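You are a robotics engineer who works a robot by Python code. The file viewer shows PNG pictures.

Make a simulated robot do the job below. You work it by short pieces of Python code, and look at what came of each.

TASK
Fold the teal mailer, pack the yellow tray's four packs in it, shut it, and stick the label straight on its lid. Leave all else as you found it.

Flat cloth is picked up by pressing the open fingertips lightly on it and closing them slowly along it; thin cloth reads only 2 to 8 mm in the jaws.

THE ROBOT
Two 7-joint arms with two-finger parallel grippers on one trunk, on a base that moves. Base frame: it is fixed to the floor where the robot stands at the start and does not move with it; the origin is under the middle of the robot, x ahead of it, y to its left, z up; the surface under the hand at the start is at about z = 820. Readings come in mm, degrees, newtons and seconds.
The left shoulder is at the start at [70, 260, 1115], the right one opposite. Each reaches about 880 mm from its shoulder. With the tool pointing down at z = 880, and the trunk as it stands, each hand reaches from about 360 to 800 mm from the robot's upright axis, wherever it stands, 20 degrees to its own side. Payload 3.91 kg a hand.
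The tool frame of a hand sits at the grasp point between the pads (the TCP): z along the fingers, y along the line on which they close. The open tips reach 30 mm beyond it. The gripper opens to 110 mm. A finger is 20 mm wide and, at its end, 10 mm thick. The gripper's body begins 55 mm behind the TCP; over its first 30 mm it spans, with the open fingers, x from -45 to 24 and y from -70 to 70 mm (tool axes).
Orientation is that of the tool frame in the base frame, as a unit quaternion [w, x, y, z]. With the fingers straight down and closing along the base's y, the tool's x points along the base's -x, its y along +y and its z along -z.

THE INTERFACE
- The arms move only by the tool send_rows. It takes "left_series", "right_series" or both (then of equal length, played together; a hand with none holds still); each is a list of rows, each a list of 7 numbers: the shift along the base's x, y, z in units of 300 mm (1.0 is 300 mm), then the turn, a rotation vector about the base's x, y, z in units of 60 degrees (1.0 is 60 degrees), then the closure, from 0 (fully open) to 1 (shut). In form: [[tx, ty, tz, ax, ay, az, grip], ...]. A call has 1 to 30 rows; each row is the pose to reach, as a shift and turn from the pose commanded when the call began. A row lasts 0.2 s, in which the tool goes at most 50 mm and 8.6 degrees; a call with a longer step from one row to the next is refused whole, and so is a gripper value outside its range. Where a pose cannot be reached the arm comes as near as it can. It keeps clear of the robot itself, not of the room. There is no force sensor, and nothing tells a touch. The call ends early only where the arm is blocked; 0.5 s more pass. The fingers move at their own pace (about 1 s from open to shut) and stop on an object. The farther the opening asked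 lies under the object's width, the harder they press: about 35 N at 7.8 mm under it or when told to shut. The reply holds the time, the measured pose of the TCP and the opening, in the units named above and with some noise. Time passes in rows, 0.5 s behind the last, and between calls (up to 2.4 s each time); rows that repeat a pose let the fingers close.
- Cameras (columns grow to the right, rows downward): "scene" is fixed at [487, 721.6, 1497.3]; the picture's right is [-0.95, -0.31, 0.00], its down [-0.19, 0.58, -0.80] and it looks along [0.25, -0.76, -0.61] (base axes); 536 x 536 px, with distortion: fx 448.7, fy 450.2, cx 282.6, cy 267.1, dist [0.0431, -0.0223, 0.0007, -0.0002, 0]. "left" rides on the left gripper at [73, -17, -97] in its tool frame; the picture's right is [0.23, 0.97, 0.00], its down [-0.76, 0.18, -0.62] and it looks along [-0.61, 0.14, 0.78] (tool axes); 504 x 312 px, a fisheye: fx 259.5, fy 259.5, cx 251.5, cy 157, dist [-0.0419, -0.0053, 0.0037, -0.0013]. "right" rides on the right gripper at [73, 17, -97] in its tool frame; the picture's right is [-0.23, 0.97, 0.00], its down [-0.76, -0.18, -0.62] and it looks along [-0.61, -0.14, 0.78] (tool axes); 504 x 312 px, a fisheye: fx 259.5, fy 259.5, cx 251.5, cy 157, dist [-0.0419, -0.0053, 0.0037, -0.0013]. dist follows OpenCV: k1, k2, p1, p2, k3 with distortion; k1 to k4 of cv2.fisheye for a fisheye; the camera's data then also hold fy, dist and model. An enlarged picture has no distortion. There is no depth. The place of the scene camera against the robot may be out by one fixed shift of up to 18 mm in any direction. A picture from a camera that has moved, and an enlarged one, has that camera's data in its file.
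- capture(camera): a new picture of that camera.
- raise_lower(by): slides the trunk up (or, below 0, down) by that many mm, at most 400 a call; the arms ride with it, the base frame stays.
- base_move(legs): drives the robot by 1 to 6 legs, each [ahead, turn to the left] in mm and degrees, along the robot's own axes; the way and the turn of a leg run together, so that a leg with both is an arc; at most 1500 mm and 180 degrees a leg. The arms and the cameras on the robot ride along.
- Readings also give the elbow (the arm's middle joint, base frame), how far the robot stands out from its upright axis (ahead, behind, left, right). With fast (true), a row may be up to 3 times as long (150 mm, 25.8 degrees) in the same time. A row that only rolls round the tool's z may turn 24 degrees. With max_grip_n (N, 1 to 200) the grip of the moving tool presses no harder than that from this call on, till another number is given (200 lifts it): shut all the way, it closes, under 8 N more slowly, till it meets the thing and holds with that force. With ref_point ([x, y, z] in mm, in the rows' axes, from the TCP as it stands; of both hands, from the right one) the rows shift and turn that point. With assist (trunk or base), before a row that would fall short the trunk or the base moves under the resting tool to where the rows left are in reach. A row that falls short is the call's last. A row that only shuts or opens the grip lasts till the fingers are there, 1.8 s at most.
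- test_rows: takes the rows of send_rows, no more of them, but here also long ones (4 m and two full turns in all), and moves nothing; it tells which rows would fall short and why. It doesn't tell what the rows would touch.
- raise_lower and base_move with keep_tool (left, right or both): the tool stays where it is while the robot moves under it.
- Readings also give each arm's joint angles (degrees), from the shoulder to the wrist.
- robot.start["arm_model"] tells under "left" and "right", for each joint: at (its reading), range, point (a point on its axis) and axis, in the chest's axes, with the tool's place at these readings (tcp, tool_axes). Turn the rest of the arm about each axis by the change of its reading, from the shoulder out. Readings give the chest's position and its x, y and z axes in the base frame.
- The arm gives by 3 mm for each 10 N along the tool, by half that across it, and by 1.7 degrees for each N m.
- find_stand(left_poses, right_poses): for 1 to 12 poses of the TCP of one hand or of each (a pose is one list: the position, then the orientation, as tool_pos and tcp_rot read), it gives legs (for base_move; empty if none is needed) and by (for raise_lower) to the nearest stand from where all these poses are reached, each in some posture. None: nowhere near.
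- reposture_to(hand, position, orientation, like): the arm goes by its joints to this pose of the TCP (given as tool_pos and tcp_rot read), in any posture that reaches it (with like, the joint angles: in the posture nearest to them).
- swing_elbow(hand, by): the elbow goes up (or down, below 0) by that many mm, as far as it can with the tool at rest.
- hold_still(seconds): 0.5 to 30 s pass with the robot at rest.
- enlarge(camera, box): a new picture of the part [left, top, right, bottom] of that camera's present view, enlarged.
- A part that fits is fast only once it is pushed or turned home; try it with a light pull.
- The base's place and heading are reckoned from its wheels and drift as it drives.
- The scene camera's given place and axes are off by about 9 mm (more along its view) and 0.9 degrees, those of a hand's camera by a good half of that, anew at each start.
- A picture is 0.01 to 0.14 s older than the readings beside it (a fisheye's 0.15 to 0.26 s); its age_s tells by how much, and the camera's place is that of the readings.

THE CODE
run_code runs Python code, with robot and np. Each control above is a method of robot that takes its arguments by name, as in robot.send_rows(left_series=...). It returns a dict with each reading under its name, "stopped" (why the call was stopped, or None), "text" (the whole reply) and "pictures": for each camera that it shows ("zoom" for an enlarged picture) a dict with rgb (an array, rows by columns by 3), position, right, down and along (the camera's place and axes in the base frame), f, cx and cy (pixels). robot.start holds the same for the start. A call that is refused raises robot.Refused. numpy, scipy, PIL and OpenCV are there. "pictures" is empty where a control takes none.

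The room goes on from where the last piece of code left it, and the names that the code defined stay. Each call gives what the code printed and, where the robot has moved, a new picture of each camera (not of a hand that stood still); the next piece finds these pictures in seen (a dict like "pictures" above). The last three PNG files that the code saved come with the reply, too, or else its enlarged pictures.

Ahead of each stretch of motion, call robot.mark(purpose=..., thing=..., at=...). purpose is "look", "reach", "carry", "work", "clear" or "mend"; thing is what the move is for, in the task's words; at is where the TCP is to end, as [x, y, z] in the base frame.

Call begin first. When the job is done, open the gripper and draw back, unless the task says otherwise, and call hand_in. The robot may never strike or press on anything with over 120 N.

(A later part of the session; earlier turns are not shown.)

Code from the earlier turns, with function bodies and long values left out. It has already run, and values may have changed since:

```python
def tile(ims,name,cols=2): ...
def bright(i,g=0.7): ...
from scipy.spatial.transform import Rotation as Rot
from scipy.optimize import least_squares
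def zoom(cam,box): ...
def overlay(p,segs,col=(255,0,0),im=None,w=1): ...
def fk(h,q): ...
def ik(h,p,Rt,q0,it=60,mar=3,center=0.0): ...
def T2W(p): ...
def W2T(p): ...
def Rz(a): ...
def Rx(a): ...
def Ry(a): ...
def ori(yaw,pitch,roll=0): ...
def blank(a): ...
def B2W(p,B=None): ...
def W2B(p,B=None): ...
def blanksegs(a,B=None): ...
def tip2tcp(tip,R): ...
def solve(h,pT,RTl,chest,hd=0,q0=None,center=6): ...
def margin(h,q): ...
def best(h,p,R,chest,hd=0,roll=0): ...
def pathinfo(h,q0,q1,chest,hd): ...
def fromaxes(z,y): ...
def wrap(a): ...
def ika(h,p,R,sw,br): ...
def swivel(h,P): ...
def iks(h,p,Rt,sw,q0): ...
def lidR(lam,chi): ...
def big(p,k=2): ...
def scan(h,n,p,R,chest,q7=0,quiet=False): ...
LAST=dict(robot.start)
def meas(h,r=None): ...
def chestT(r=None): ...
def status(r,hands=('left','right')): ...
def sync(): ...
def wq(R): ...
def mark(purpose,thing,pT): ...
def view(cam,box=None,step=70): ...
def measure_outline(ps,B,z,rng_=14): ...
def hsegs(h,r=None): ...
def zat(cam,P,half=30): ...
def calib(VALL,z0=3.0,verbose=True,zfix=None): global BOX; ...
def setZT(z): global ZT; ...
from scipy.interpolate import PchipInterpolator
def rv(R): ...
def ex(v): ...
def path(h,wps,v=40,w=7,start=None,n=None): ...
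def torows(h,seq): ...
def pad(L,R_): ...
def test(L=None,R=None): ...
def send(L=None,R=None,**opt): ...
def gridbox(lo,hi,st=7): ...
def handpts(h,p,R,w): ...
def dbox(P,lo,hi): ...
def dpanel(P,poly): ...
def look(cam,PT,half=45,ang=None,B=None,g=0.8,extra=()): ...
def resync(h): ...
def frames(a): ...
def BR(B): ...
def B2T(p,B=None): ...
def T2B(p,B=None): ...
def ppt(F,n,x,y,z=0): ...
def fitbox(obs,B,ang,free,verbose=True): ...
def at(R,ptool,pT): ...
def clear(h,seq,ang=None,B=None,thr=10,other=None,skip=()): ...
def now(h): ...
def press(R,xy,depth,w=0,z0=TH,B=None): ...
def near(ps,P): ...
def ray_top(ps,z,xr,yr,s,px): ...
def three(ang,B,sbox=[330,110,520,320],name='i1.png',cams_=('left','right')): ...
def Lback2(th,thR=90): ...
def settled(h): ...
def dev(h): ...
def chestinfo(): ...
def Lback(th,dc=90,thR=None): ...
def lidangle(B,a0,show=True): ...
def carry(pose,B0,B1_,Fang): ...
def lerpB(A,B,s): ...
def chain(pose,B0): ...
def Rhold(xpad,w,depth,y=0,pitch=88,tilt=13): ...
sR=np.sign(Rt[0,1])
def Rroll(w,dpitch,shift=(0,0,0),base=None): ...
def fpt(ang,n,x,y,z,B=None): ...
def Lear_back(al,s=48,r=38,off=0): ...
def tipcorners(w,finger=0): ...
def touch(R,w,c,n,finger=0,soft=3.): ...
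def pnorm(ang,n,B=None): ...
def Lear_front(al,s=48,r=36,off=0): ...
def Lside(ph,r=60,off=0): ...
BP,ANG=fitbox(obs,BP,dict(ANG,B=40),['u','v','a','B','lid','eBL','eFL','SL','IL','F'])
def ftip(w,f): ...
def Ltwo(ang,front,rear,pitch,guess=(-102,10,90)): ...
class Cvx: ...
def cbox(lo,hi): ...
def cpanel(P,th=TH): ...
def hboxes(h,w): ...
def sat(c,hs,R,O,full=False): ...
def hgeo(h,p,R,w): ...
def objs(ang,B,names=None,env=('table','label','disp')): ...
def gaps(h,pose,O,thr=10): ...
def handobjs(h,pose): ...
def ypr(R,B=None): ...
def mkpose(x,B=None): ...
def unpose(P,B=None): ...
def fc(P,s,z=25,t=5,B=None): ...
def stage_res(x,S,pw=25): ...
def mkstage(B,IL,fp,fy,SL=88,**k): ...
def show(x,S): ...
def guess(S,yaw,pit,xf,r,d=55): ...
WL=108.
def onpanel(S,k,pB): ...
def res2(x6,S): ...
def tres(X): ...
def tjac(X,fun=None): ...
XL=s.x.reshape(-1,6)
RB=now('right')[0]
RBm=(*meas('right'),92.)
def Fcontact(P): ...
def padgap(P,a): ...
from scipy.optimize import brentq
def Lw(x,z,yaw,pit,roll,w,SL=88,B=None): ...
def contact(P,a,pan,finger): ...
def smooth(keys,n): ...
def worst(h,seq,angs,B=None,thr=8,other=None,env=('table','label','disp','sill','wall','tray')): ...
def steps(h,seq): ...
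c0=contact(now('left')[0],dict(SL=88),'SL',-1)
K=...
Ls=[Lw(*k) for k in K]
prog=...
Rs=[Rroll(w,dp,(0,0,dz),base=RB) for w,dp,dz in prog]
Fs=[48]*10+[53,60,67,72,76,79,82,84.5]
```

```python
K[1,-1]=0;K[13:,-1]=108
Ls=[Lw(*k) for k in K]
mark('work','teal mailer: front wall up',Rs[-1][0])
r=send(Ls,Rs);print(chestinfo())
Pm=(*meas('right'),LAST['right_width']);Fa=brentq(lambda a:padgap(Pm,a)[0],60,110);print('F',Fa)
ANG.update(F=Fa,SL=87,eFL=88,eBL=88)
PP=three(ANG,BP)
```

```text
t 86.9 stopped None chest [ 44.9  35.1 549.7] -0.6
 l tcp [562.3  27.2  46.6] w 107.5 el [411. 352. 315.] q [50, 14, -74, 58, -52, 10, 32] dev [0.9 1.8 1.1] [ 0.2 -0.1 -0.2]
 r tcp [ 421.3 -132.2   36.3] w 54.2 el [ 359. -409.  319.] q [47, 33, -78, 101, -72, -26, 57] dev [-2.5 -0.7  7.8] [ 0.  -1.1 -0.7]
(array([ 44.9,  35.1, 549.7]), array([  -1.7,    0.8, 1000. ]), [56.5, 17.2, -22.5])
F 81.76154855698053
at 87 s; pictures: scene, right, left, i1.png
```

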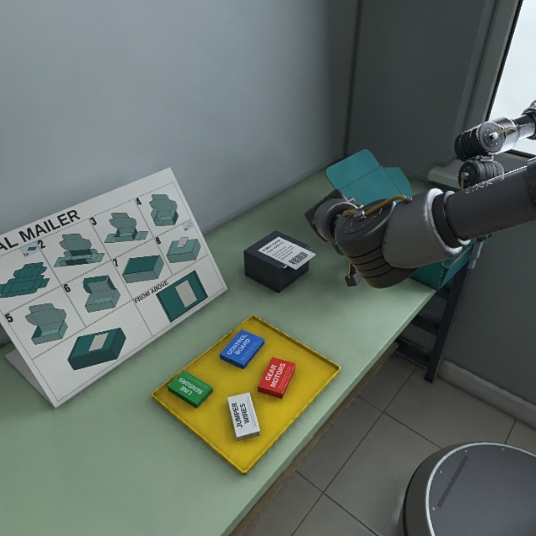

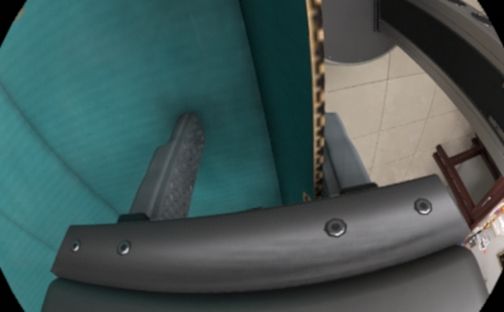

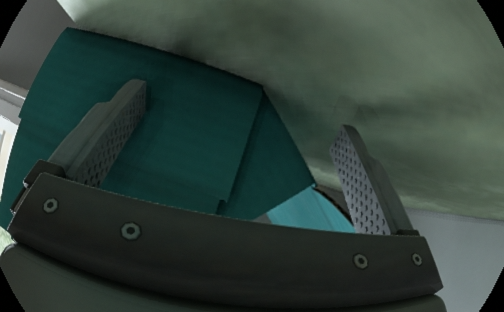

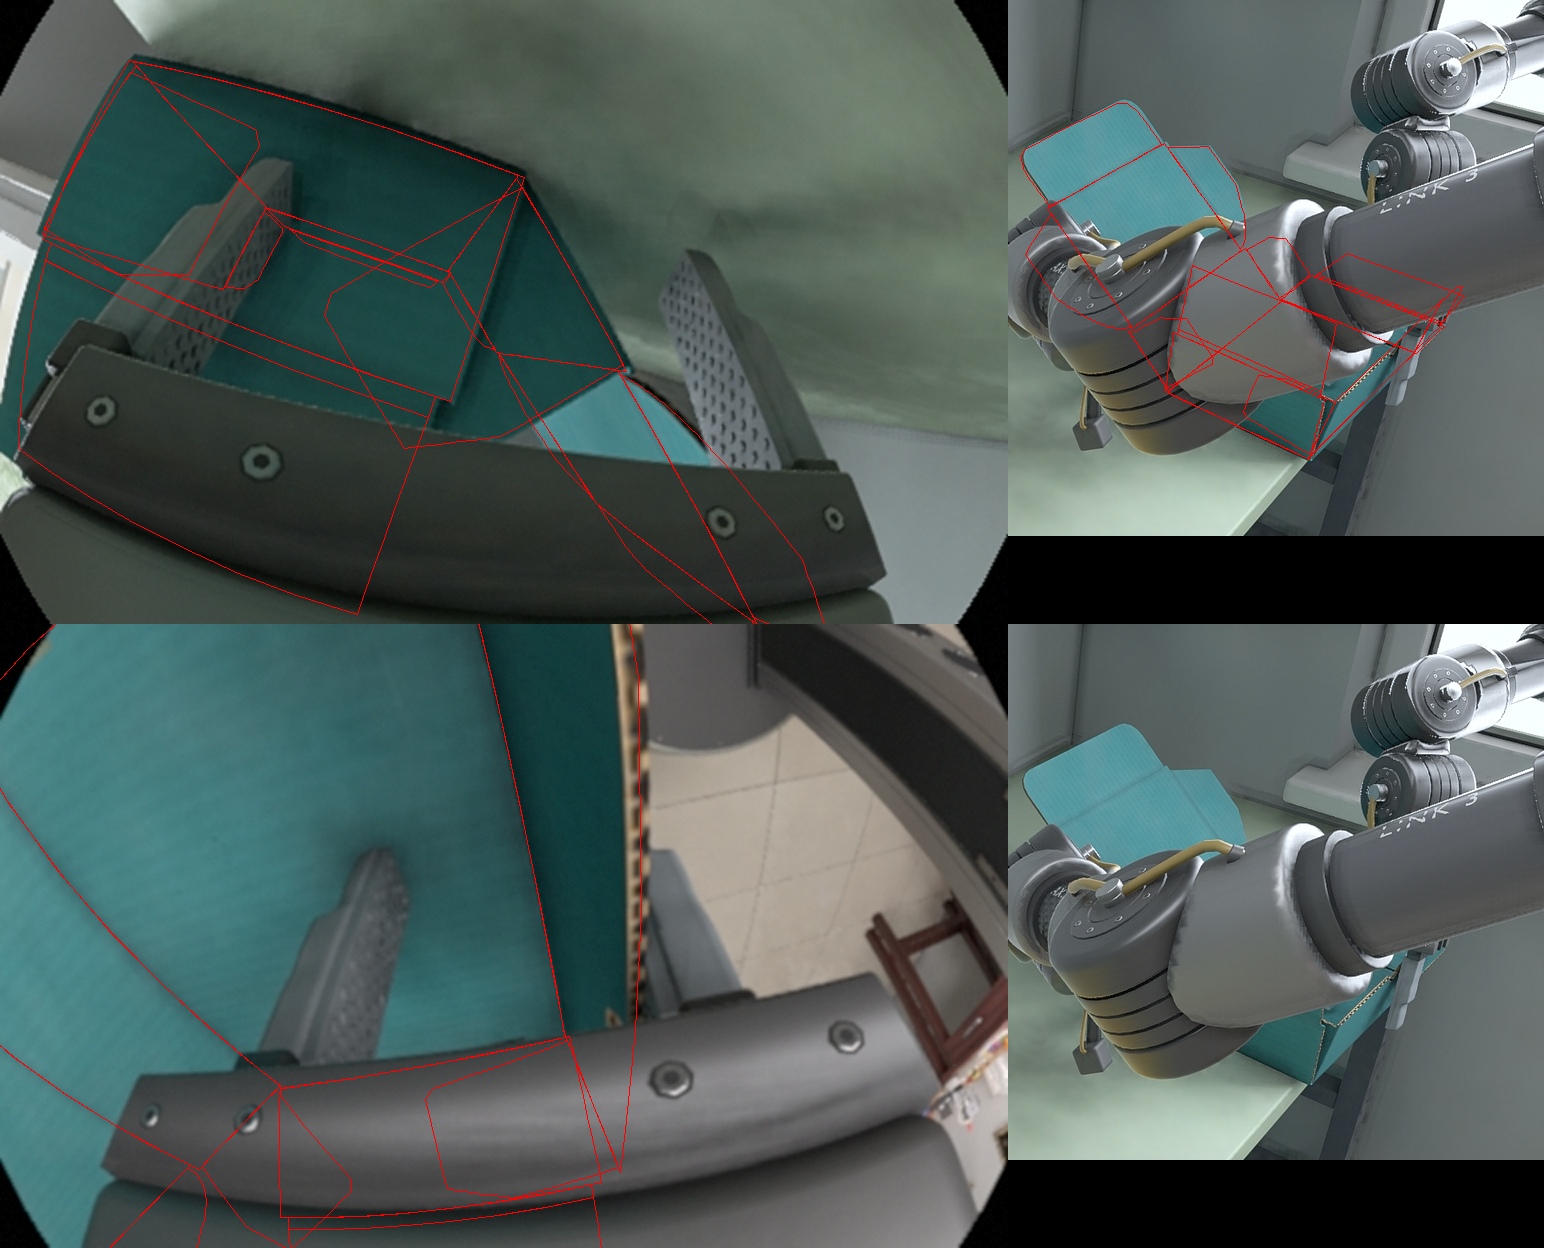

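```python
z=zoom('left',[290,100,440,250]);z2=zoom('left',[40,60,190,210])
pL,RL=meas('left');w=LAST['left_width']
def tooltoW(q,h='left'): p,R=meas(h);return T2W(np.asarray(q,float)@R.T+p)
def padgrid(s,w,h='left'):
    S=[tooltoW([[x,s*w/2,-50],[x,s*w/2,30]],h) for x in (-10,0,10)]+[tooltoW([[-10,s*w/2,zz],[10,s*w/2,zz]],h) for zz in range(-50,31,10)]
    return S
tile([overlay(z,padgrid(1,w),im=bright(z['rgb'],.7)),overlay(z2,padgrid(-1,w),im=bright(z2['rgb'],.6))],'i1.png');print(z['rgb'].shape)
```

```text
(504, 504, 3)
at 87 s; pictures: i1.png
```

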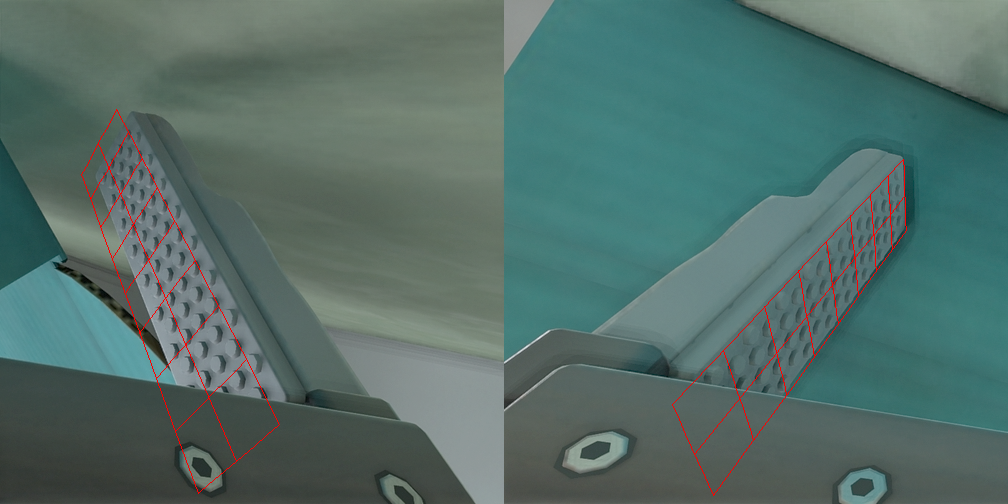

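```python
resync('left');c=contact(now('left')[0],dict(SL=88),'SL',-1);print(c)
ent=[Lw(10.5,39.5,-101,42,-11,108),Lw(9,39,-106.5,42,-11,108)]
XS=smooth([np.r_[i,x] for i,x in enumerate(XL[:7])],12)
Ls=ent+[mkpose(np.r_[XL[0],WL])]+[mkpose(np.r_[x,WL]) for x in XS];steps('left',Ls)
Rs=[Rroll(54.4,0,(0,0,-3),base=RB)]*8+[Rroll(49.4,0,(0,0,-3),base=RB)]*7
Bs=[40]*3+list(np.linspace(44,87.5,12))
worst('left',Ls,[dict(ANG,B=b,SL=88,IL=0) for b in Bs],other=Rs,thr=7)
mark('work','teal mailer: back wall up',Ls[-1][0])
r=send(Ls,Rs);print(chestinfo())
Pm=(*meas('right'),LAST['right_width']);Fa=brentq(lambda a:padgap(Pm,a)[0],60,110);print('F',Fa)
ANG.update(F=Fa,SL=88,eFL=89,eBL=89,B=86,IL=2)
PP=three(ANG,BP,sbox=[320,60,530,320])
```

```text
[ 11.8  158.29  -3.96]
max step 8.2 5.8
left 15 rows {'tip-:SL': (-0.7, 4), 'tip+:B': (-0.6, 11), 'sh+:B': (2.6, 2), 'tip+:eBL': (0.4, 2), 'sh+:eBL': (1.2, 2), 'sh+:dL': (0.7, 1), 'tip-:eFL': (2.8, 5), 'tip-:spL': (-0.7, 11), 'tip-:IL': (-0.6, 12), 'tip+:lid': (5.3, 13), 'tip+:dL': (6.4, 12), 'tip+:SL': (4.4, 14)}
t 90.2 stopped None chest [ 44.1  34.2 549.7] -0.6
 l tcp [529.3  15.5  79.2] w 107.9 el [419. 320. 320.] q [52, 9, -77, 43, -60, 42, 21] dev [ 0.1 -1.6 -1.9] [ 0.2 -0.   0.2]
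 r tcp [ 424.1 -132.5   35.7] w 49.2 el [ 361. -406.  324.] q [47, 32, -78, 100, -73, -26, 56] dev [-2.1 -1.   7.5] [ 0.1 -0.9 -0.3]
(array([ 44.1,  34.2, 549.7]), array([  -1.7,    0.4, 1000. ]), [56.6, 17.2, -22.5])
F 86.33978059689389
at 90 s; pictures: scene, right, left, i1.png
```

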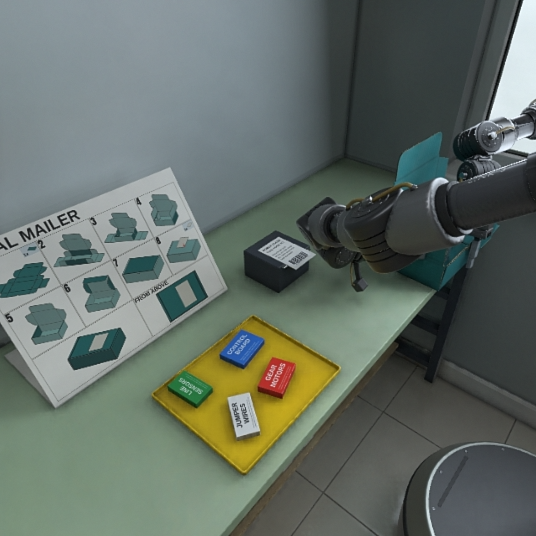

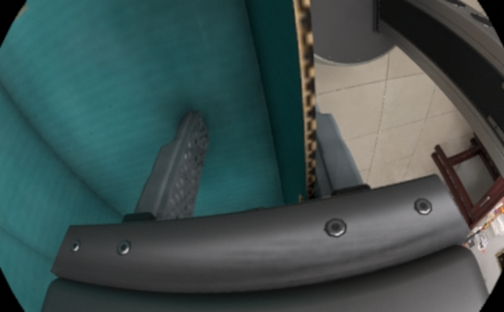

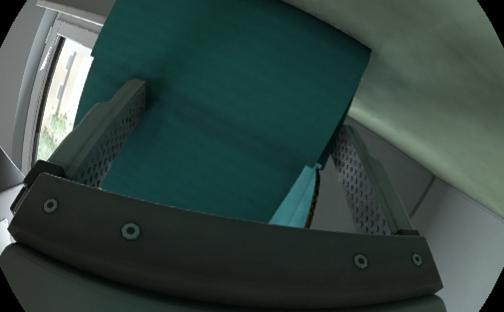

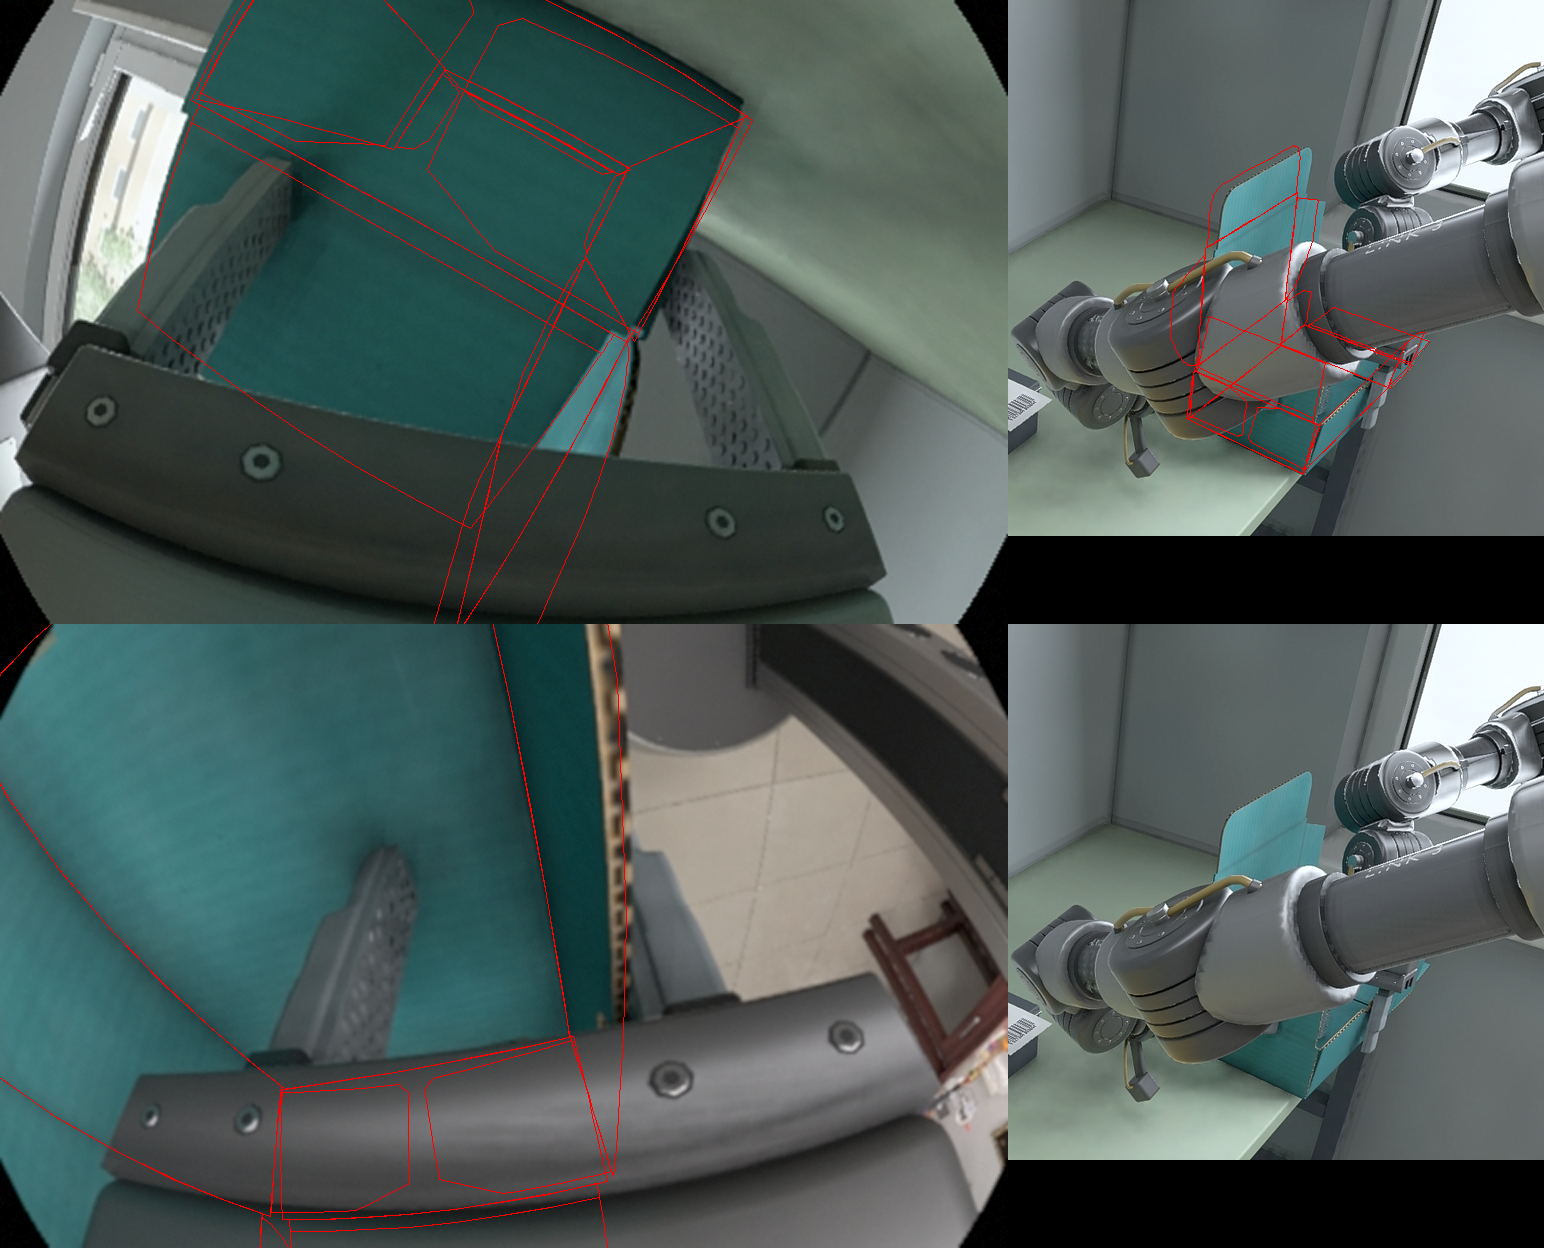

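```python
z1=zoom('left',[270,20,440,190]);z2=zoom('left',[40,0,180,140]);z3=zoom('scene',[390,120,480,210]);z4=zoom('scene',[395,215,485,305]);z5=zoom('right',[200,0,400,200]);z6=zoom('right',[0,60,200,260])
Z=[z1,z2,z3,z4,z5,z6]
def pad536(i): o=np.zeros((536,536,3),np.uint8);o[:i.shape[0],:i.shape[1]]=i;return o
tile([pad536(bright(z['rgb'],.6)) for z in Z],'i1.png',3)
tile([pad536(overlay(z,blanksegs(ANG,BP),im=bright(z['rgb'],.6))) for z in Z],'i2.png',3)
```

```text
at 90 s; pictures: i1.png, i2.png
```

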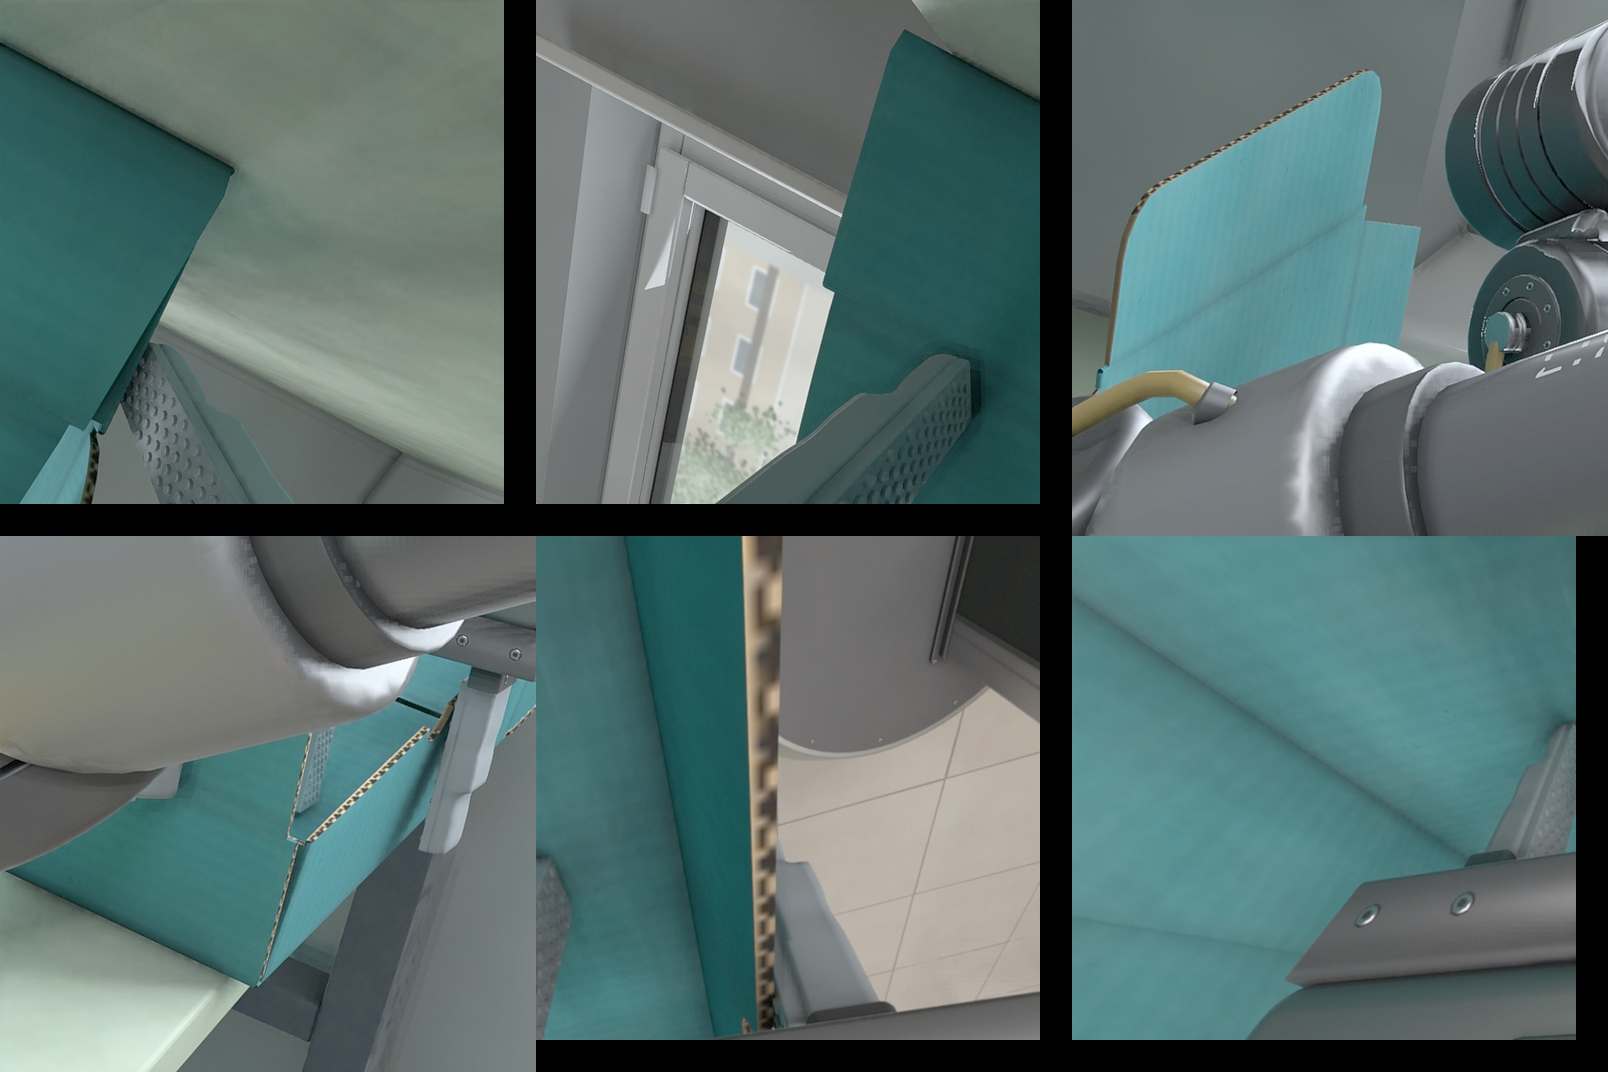

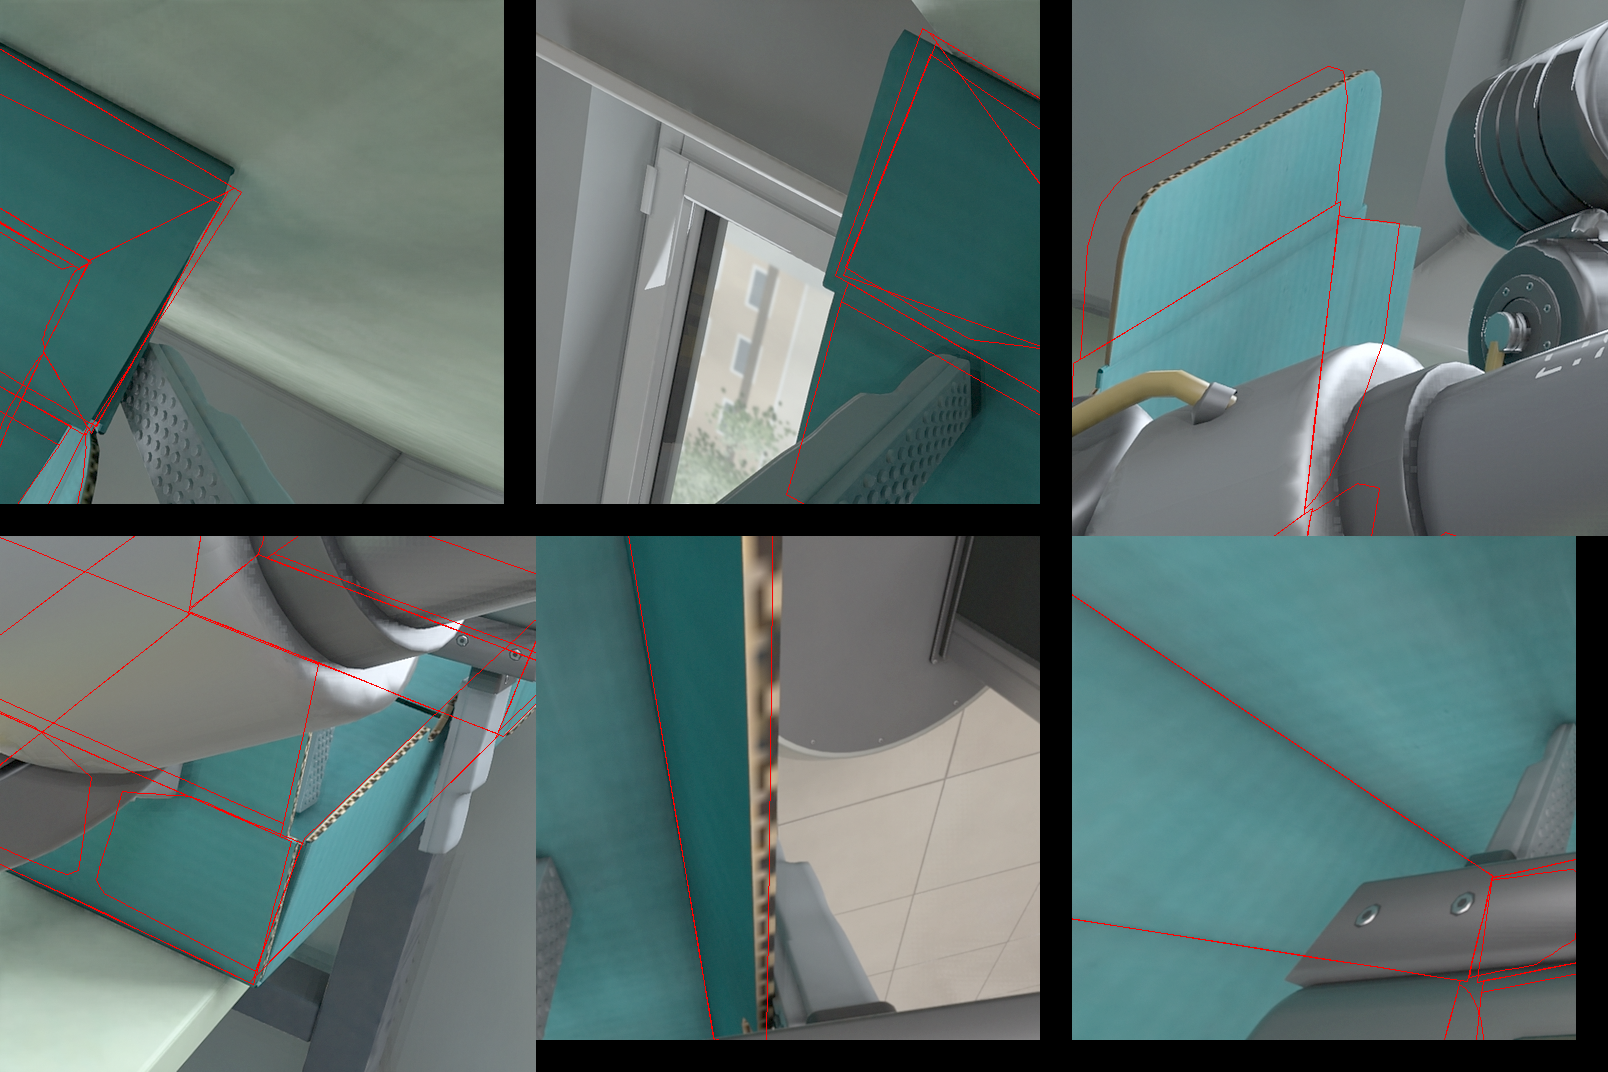

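```python
ANG.update(F=87.3,B=86.8,lid=0,SL=90,eFL=90,eBL=90);BP['o']=BP['o']+np.array([-0.7,0.5,0])
def Lin(IL,r,x,yaw,pit,roll,w,side='L',B=None,SL=90):
    B=B or BP;R=BR(B)@ori(yaw,pit,roll);a={'S'+side:SL,'I'+side:IL};s=1 if side=='L' else -1
    return touch(R,w,fpt(a,'I'+side,x,s*(194.7+r),-2.0,B),pnorm(a,'I'+side,B),-s,2.),R,w
def outer(P,s=1,B=None):
    C=T2B(tipcorners(P[2],s)@P[1].T+P[0],B or BP);i=(s*C[:,1]).argmin();return s*C[i,1]-119.3,C[i,2]
keys=[(0,108,28,-26,-85,23,-14,108),(2,115,29,-26,-73,30,-13,108),(4,119,33,-24,-65,42,-22,101),(7,122,39,-20,-69,55,-46,82),(10,125,45,-16,-83,63,-77,62),(12,128,46,-14,-90,66,-90,50)]
K=smooth(keys,14);sw=[Lin(*k) for k in K]
for k,P in zip(K,sw):
    g=gaps('left',P,{**objs(dict(ANG,IL=k[0]),BP),**handobjs('right',now('right')[0])},7)
    print(k.round(),np.round(outer(P)),{a:b for a,b in g.items() if a not in('tip-:IL',)})
for IL in (128,140,150,160,170,180):
    f=lambda v:[outer(Lin(IL,46,-14,-90,v[0],-90,v[1]))[0],outer(Lin(IL,46,-14,-90,v[0],-90,v[1]))[1]-27.5]
    s=least_squares(f,[70,40]);P=Lin(IL,46,-14,-90,s.x[0],-90,s.x[1])
    print(IL,s.x.round(1),unpose(P)[:3].round(1),{a:b for a,b in gaps('left',P,{**objs(dict(ANG,IL=IL),BP,('lid','dL','F','B','floor')),**handobjs('right',now('right')[0])},25).items()})
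```

```text
[111.  28. -26. -79.  25. -13. 108.] [-11.  62.] {'tip+:B': -1.1, 'tip+:eBL': -0.5, 'tip+:SL': -0.6, 'tip-:spL': 6.7, 'sh-:spL': 2.9, 'sh-:IL': 1.6}
[114.  29. -26. -74.  29. -13. 108.] [-2. 61.] {'tip+:B': 2.4, 'tip+:eBL': 2.2, 'tip+:SL': 1.2, 'sh-:spL': 3.5, 'sh-:IL': 2.0}
[116.  30. -26. -70.  33. -14. 107.] [ 7. 58.] {'tip+:SL': 6.1, 'sh-:spL': 5.2, 'sh-:IL': 3.0}
[118.  32. -25. -66.  39. -19. 104.] [15. 51.] {'sh-:IL': 4.6}
[119.  34. -24. -65.  43. -24. 100.] [18. 45.] {'sh-:IL': 5.9}
[120.  35. -23. -66.  48. -30.  95.] [20. 39.] {}
[121.  37. -21. -67.  51. -37.  89.] [20. 34.] {}
[122.  39. -20. -69.  55. -45.  83.] [19. 31.] {}
[123.  41. -19. -71.  57. -53.  77.] [17. 28.] {}
[123.  43. -18. -76.  60. -63.  71.] [14. 26.] {}
[124.  44. -17. -80.  62. -72.  66.] [10. 26.] {}
[125.  45. -16. -84.  64. -79.  60.] [ 7. 26.] {}
[127.  46. -15. -87.  65. -85.  55.] [ 4. 27.] {'tip+:eBL': 6.9, 'tip+:SL': 3.9}
[128.  46. -14. -90.  66. -90.  50.] [ 1. 28.] {'tip+:eFL': 3.8, 'tip+:SL': 0.8}
128 [64.8 49.8] [-14.  109.2  64.3] {'tip+:floor': 22.0, 'tip+:table': 22.3}
140 [71.  41.1] [-14.  109.3  61.6] {'tip+:floor': 22.8, 'tip+:table': 23.3}
150 [76.3 33.7] [-14.  109.8  59.7] {'tip+:floor': 23.3, 'tip+:table': 24.2}
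160 [81.7 26. ] [-14.  110.6  58.1] {'tip+:floor': 23.5}
170 [87.5 18.1] [-14.  111.5  56.9] {'tip+:floor': 23.6, 'tip-:floor': 24.3}
180 [94.4 10.2] [-14. 112.  56.] {'tip+:floor': 23.5, 'tip-:floor': 21.9, 'tip-:table': 24.9, 'rail:Rbody': 23.3}
at 90 s; pictures: none, as the robot has not moved
```

```python
resync('left')
XS=smooth([np.r_[i,x] for i,x in enumerate([unpose(now('left')[0])[:6]]+list(XL[7:14]))],13)
Ls=[mkpose(np.r_[x,WL]) for x in XS];steps('left',Ls)
worst('left',Ls,[dict(ANG,IL=i) for i in np.interp(np.linspace(0,7,14)[1:],range(8),[0,8,25,42,59,76,93,108])],other=now('right'),thr=5)
mark('work','teal mailer: left inner wall over the ears',Ls[-1][0])
r=send(Ls,None);status(r);print(chestinfo())
ANG.update(IL=107)
PP=three(ANG,BP,sbox=[370,150,520,310])
```

```text
max step 5.2 3.9
left 13 rows {'tip+:B': (-0.8, 2), 'tip+:eBL': (0.7, 10), 'tip+:SL': (1.1, 12), 'tip-:IL': (-0.9, 4), 'sh+:SL': (4.3, 12), 'sh-:IL': (2.0, 12), 'sh+:B': (4.4, 12), 'sh+:eBL': (4.7, 12), 'sh-:spL': (3.4, 12)}
t 93.3 stopped None chest [ 43.6  34.2 549.7] -0.6
 l tcp [516.6  -4.6  80.7] w 107.8 el [327. 382. 245.] q [31, 18, -55, 76, -44, 7, 35] dev [-0.5  0.2  3.1] [-0.6  0.2 -0.1]
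t 93.3 stopped None chest [ 43.6  34.2 549.7] -0.6
 l tcp [516.6  -4.6  80.7] w 107.8 el [327. 382. 245.] q [31, 18, -55, 76, -44, 7, 35] dev [-0.5  0.2  3.1] [-0.6  0.2 -0.1]
 r tcp [ 424.1 -132.5   35.7] w 49.4 el [ 361. -406.  324.] q [47, 32, -78, 100, -73, -26, 56] dev [-2.1 -1.   7.5] [ 0.1 -0.9 -0.3]
(array([ 43.6,  34.2, 549.7]), array([  -2.1,    0.3, 1000. ]), [56.5, 17.2, -22.5])
at 93 s; pictures: scene, left, i1.png
```

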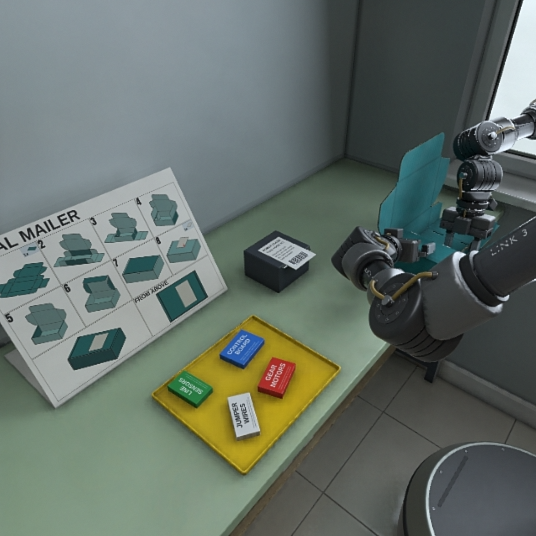

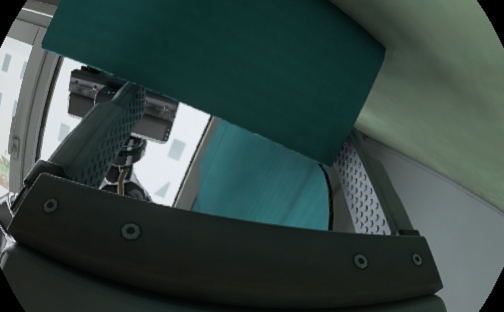

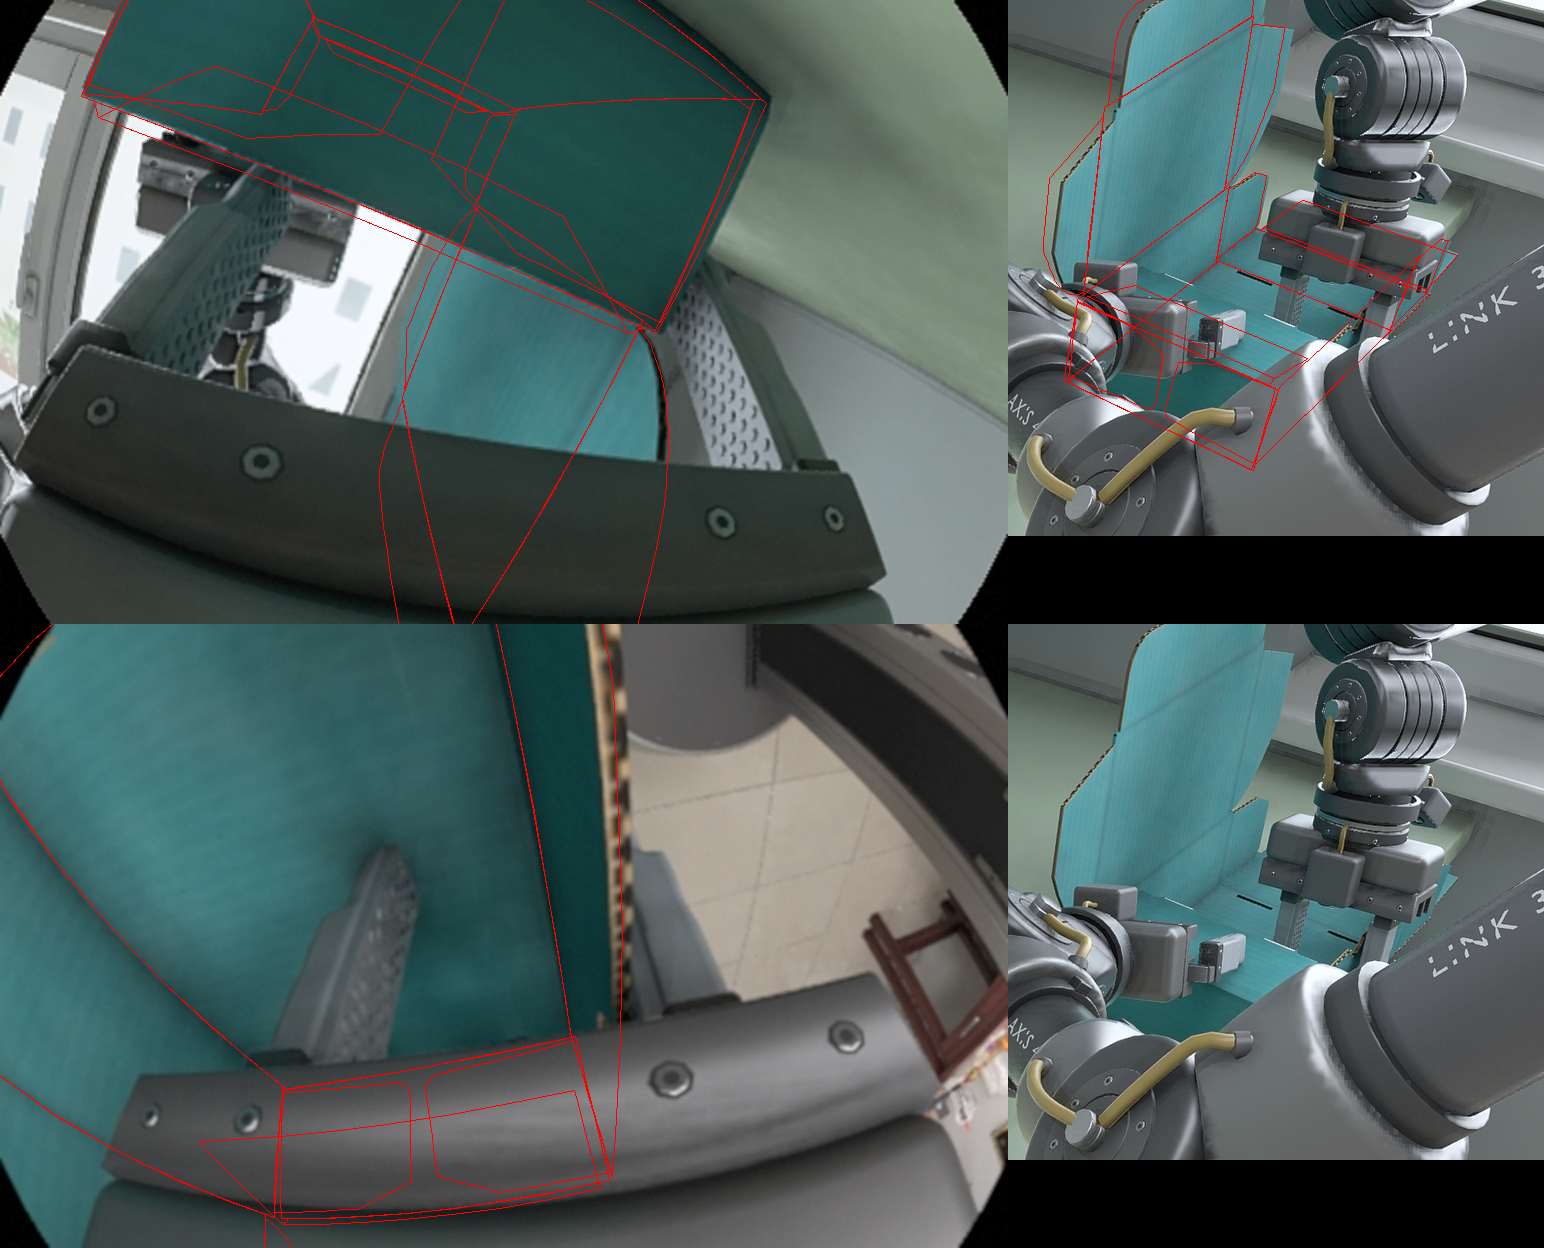

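```python
z=zoom('scene',[395,205,475,285])
def tabsegs(a,s=1,B=None):
    n='IL' if s>0 else 'IR';return [T2W(np.array([fpt(a,n,x,s*y,0,B) for x,y in ((-72.5,194.7),(-69.5,264.3),(69.5,264.3),(72.5,194.7))]))]
im=bright(z['rgb'],.7)
o=im
for I,c in ((90,(255,0,0)),(100,(255,255,0)),(110,(255,0,255))): o=overlay(z,tabsegs(dict(ANG,IL=I)),col=c,im=o)
tile([im,o],'i1.png');print(contact((*meas('left'),108),dict(ANG,IL=100),'IL',-1))
```

```text
[-26.42 222.17  -1.47]
at 93 s; pictures: i1.png
```

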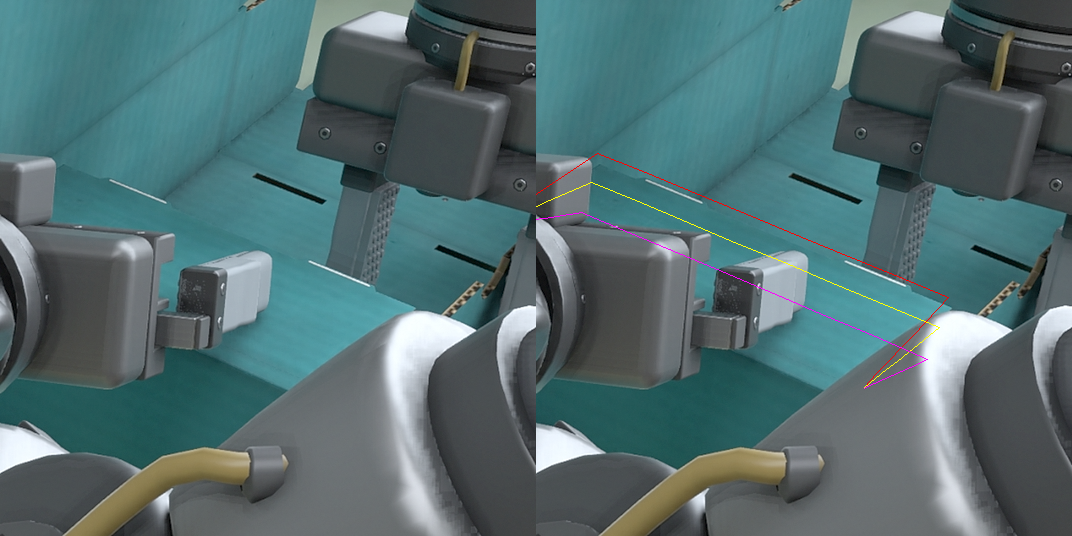

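```python
resync('left')
keys=[(0,100,27.5,-26.4,-85,23,-14,108),(2,113,29,-25.5,-83,28,-11,108),(4,122,31,-24,-76,34,-10,108),(6,125,34,-23,-66,43,-20,102),(9,127,40,-19,-69,55,-46,82),(12,129,45,-16,-83,63,-77,62),(14,132,46,-14,-90,67,-90,48),(16,143,46,-14,-90,72.5,-90,39),(18,154,46,-14,-90,78.5,-90,31)]
K=smooth(keys,20);K[K[:,-1]>105.5,-1]=108;Ls=[Lin(*k) for k in K];steps('left',Ls);print(K[:,-1].round(1))
worst('left',Ls,[dict(ANG,IL=k[0]) for k in K],other=now('right'),thr=6);t=test(Ls,None);print(t)
assert 'every row' in t
mark('work','teal mailer: left inner wall down',Ls[-1][0])
r=send(Ls,None);status(r);print(chestinfo())
ANG.update(IL=150)
PP=three(ANG,BP,sbox=[370,150,520,310])
```

```text
max step 8.5 10.5
[108.  108.  108.  108.  108.  104.5 100.6  95.1  88.5  82.   76.   70.1  64.   57.7  51.1  45.9  41.9  38.2  34.5  31. ]
left 20 rows {'tip+:B': (-0.1, 0), 'sh+:B': (3.5, 0), 'tip+:lid': (3.9, 0), 'tip+:eBL': (1.1, 0), 'sh+:eBL': (3.9, 0), 'tip+:SL': (0.0, 16), 'sh+:SL': (3.9, 0), 'sh-:spL': (2.1, 3), 'tip-:IL': (-0.1, 0), 'sh-:IL': (0.9, 3), 'tip+:dL': (2.8, 0), 'sh+:dL': (1.6, 0), 'body:dL': (3.6, 1), 'tip+:eFL': (3.0, 16)}
every row is in reach
Traceback (most recent call last):
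  File "code97", line 7, in <module>
    r=send(Ls,None);status(r);print(chestinfo())
  File "code28", line 42, in send
    r=robot.send_rows(**kw)
Refused: row 6 steps farther than a row can; nothing moved
at 93 s; pictures: scene
```

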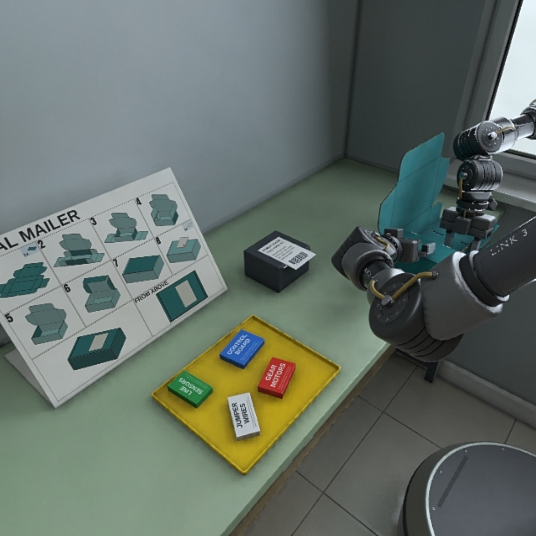

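```python
def resample(h,fine,v=10,w=7.5,g=12,start=None):
    S=[start or now(h)[0]]+fine
    d=[max(np.linalg.norm(b[0]-a[0])/v,np.degrees(np.linalg.norm(rv(b[1]@a[1].T)))/w,abs(b[2]-a[2])/g,1e-6) for a,b in zip(S,S[1:])]
    T=np.r_[0,np.cumsum(d)];N=int(np.ceil(T[-1]));out=[];idx=[]
    for t in np.linspace(0,T[-1],N+1)[1:]:
        i=min(np.searchsorted(T,t)-1,len(S)-2);s=(t-T[i])/(T[i+1]-T[i]);a,b=S[i],S[i+1]
        out.append((a[0]+(b[0]-a[0])*s,Rot.from_rotvec(rv(b[1]@a[1].T)*s).as_matrix()@a[1],a[2]+(b[2]-a[2])*s));idx.append(i)
    last=S[0][2]
    for i,(p,R,ww) in enumerate(out):
        if abs(ww-last)>=3.05 or (i==len(out)-1 and abs(ww-last)>1): last=ww
        out[i]=(p,R,last)
    return out,idx
Kf=smooth(keys,120);Ls,idx=resample('left',[Lin(*k) for k in Kf],v=4,w=7.5,g=7);steps('left',Ls);print([round(P[2]) for P in Ls])
mark('work','teal mailer: left inner wall down',Ls[-1][0])
r=send(Ls,None);status(r);print(chestinfo())
ANG.update(IL=150)
PP=three(ANG,BP,sbox=[370,150,520,310])
```

```text
max step 3.8 6.8
[108, 108, 108, 108, 108, 104, 100, 96, 90, 85, 80, 74, 69, 63, 57, 51, 44, 38, 31]
t 97.6 stopped None chest [ 44.4  32.5 548.8] -0.6
 l tcp [473.8 -11.2  57. ] w 30.0 el [403. 267. 299.] q [47, 0, -68, 75, -83, -41, 147] dev [-1.   0.2 -2. ] [ 0.1  0.2 -0.3]
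t 97.6 stopped None chest [ 44.4  32.5 548.8] -0.6
 l tcp [473.8 -11.2  57. ] w 30.0 el [403. 267. 299.] q [47, 0, -68, 75, -83, -41, 147] dev [-1.   0.2 -2. ] [ 0.1  0.2 -0.3]
 r tcp [ 424.3 -132.4   35.7] w 49.4 el [ 363. -409.  323.] q [47, 32, -78, 100, -73, -26, 56] dev [-2.  -0.9  7.5] [ 0.1 -0.8 -0.3]
(array([ 44.4,  32.5, 548.8]), array([  -1.7,   -0.4, 1000. ]), [56.5, 17.2, -22.5])
at 98 s; pictures: scene, left, i1.png
```

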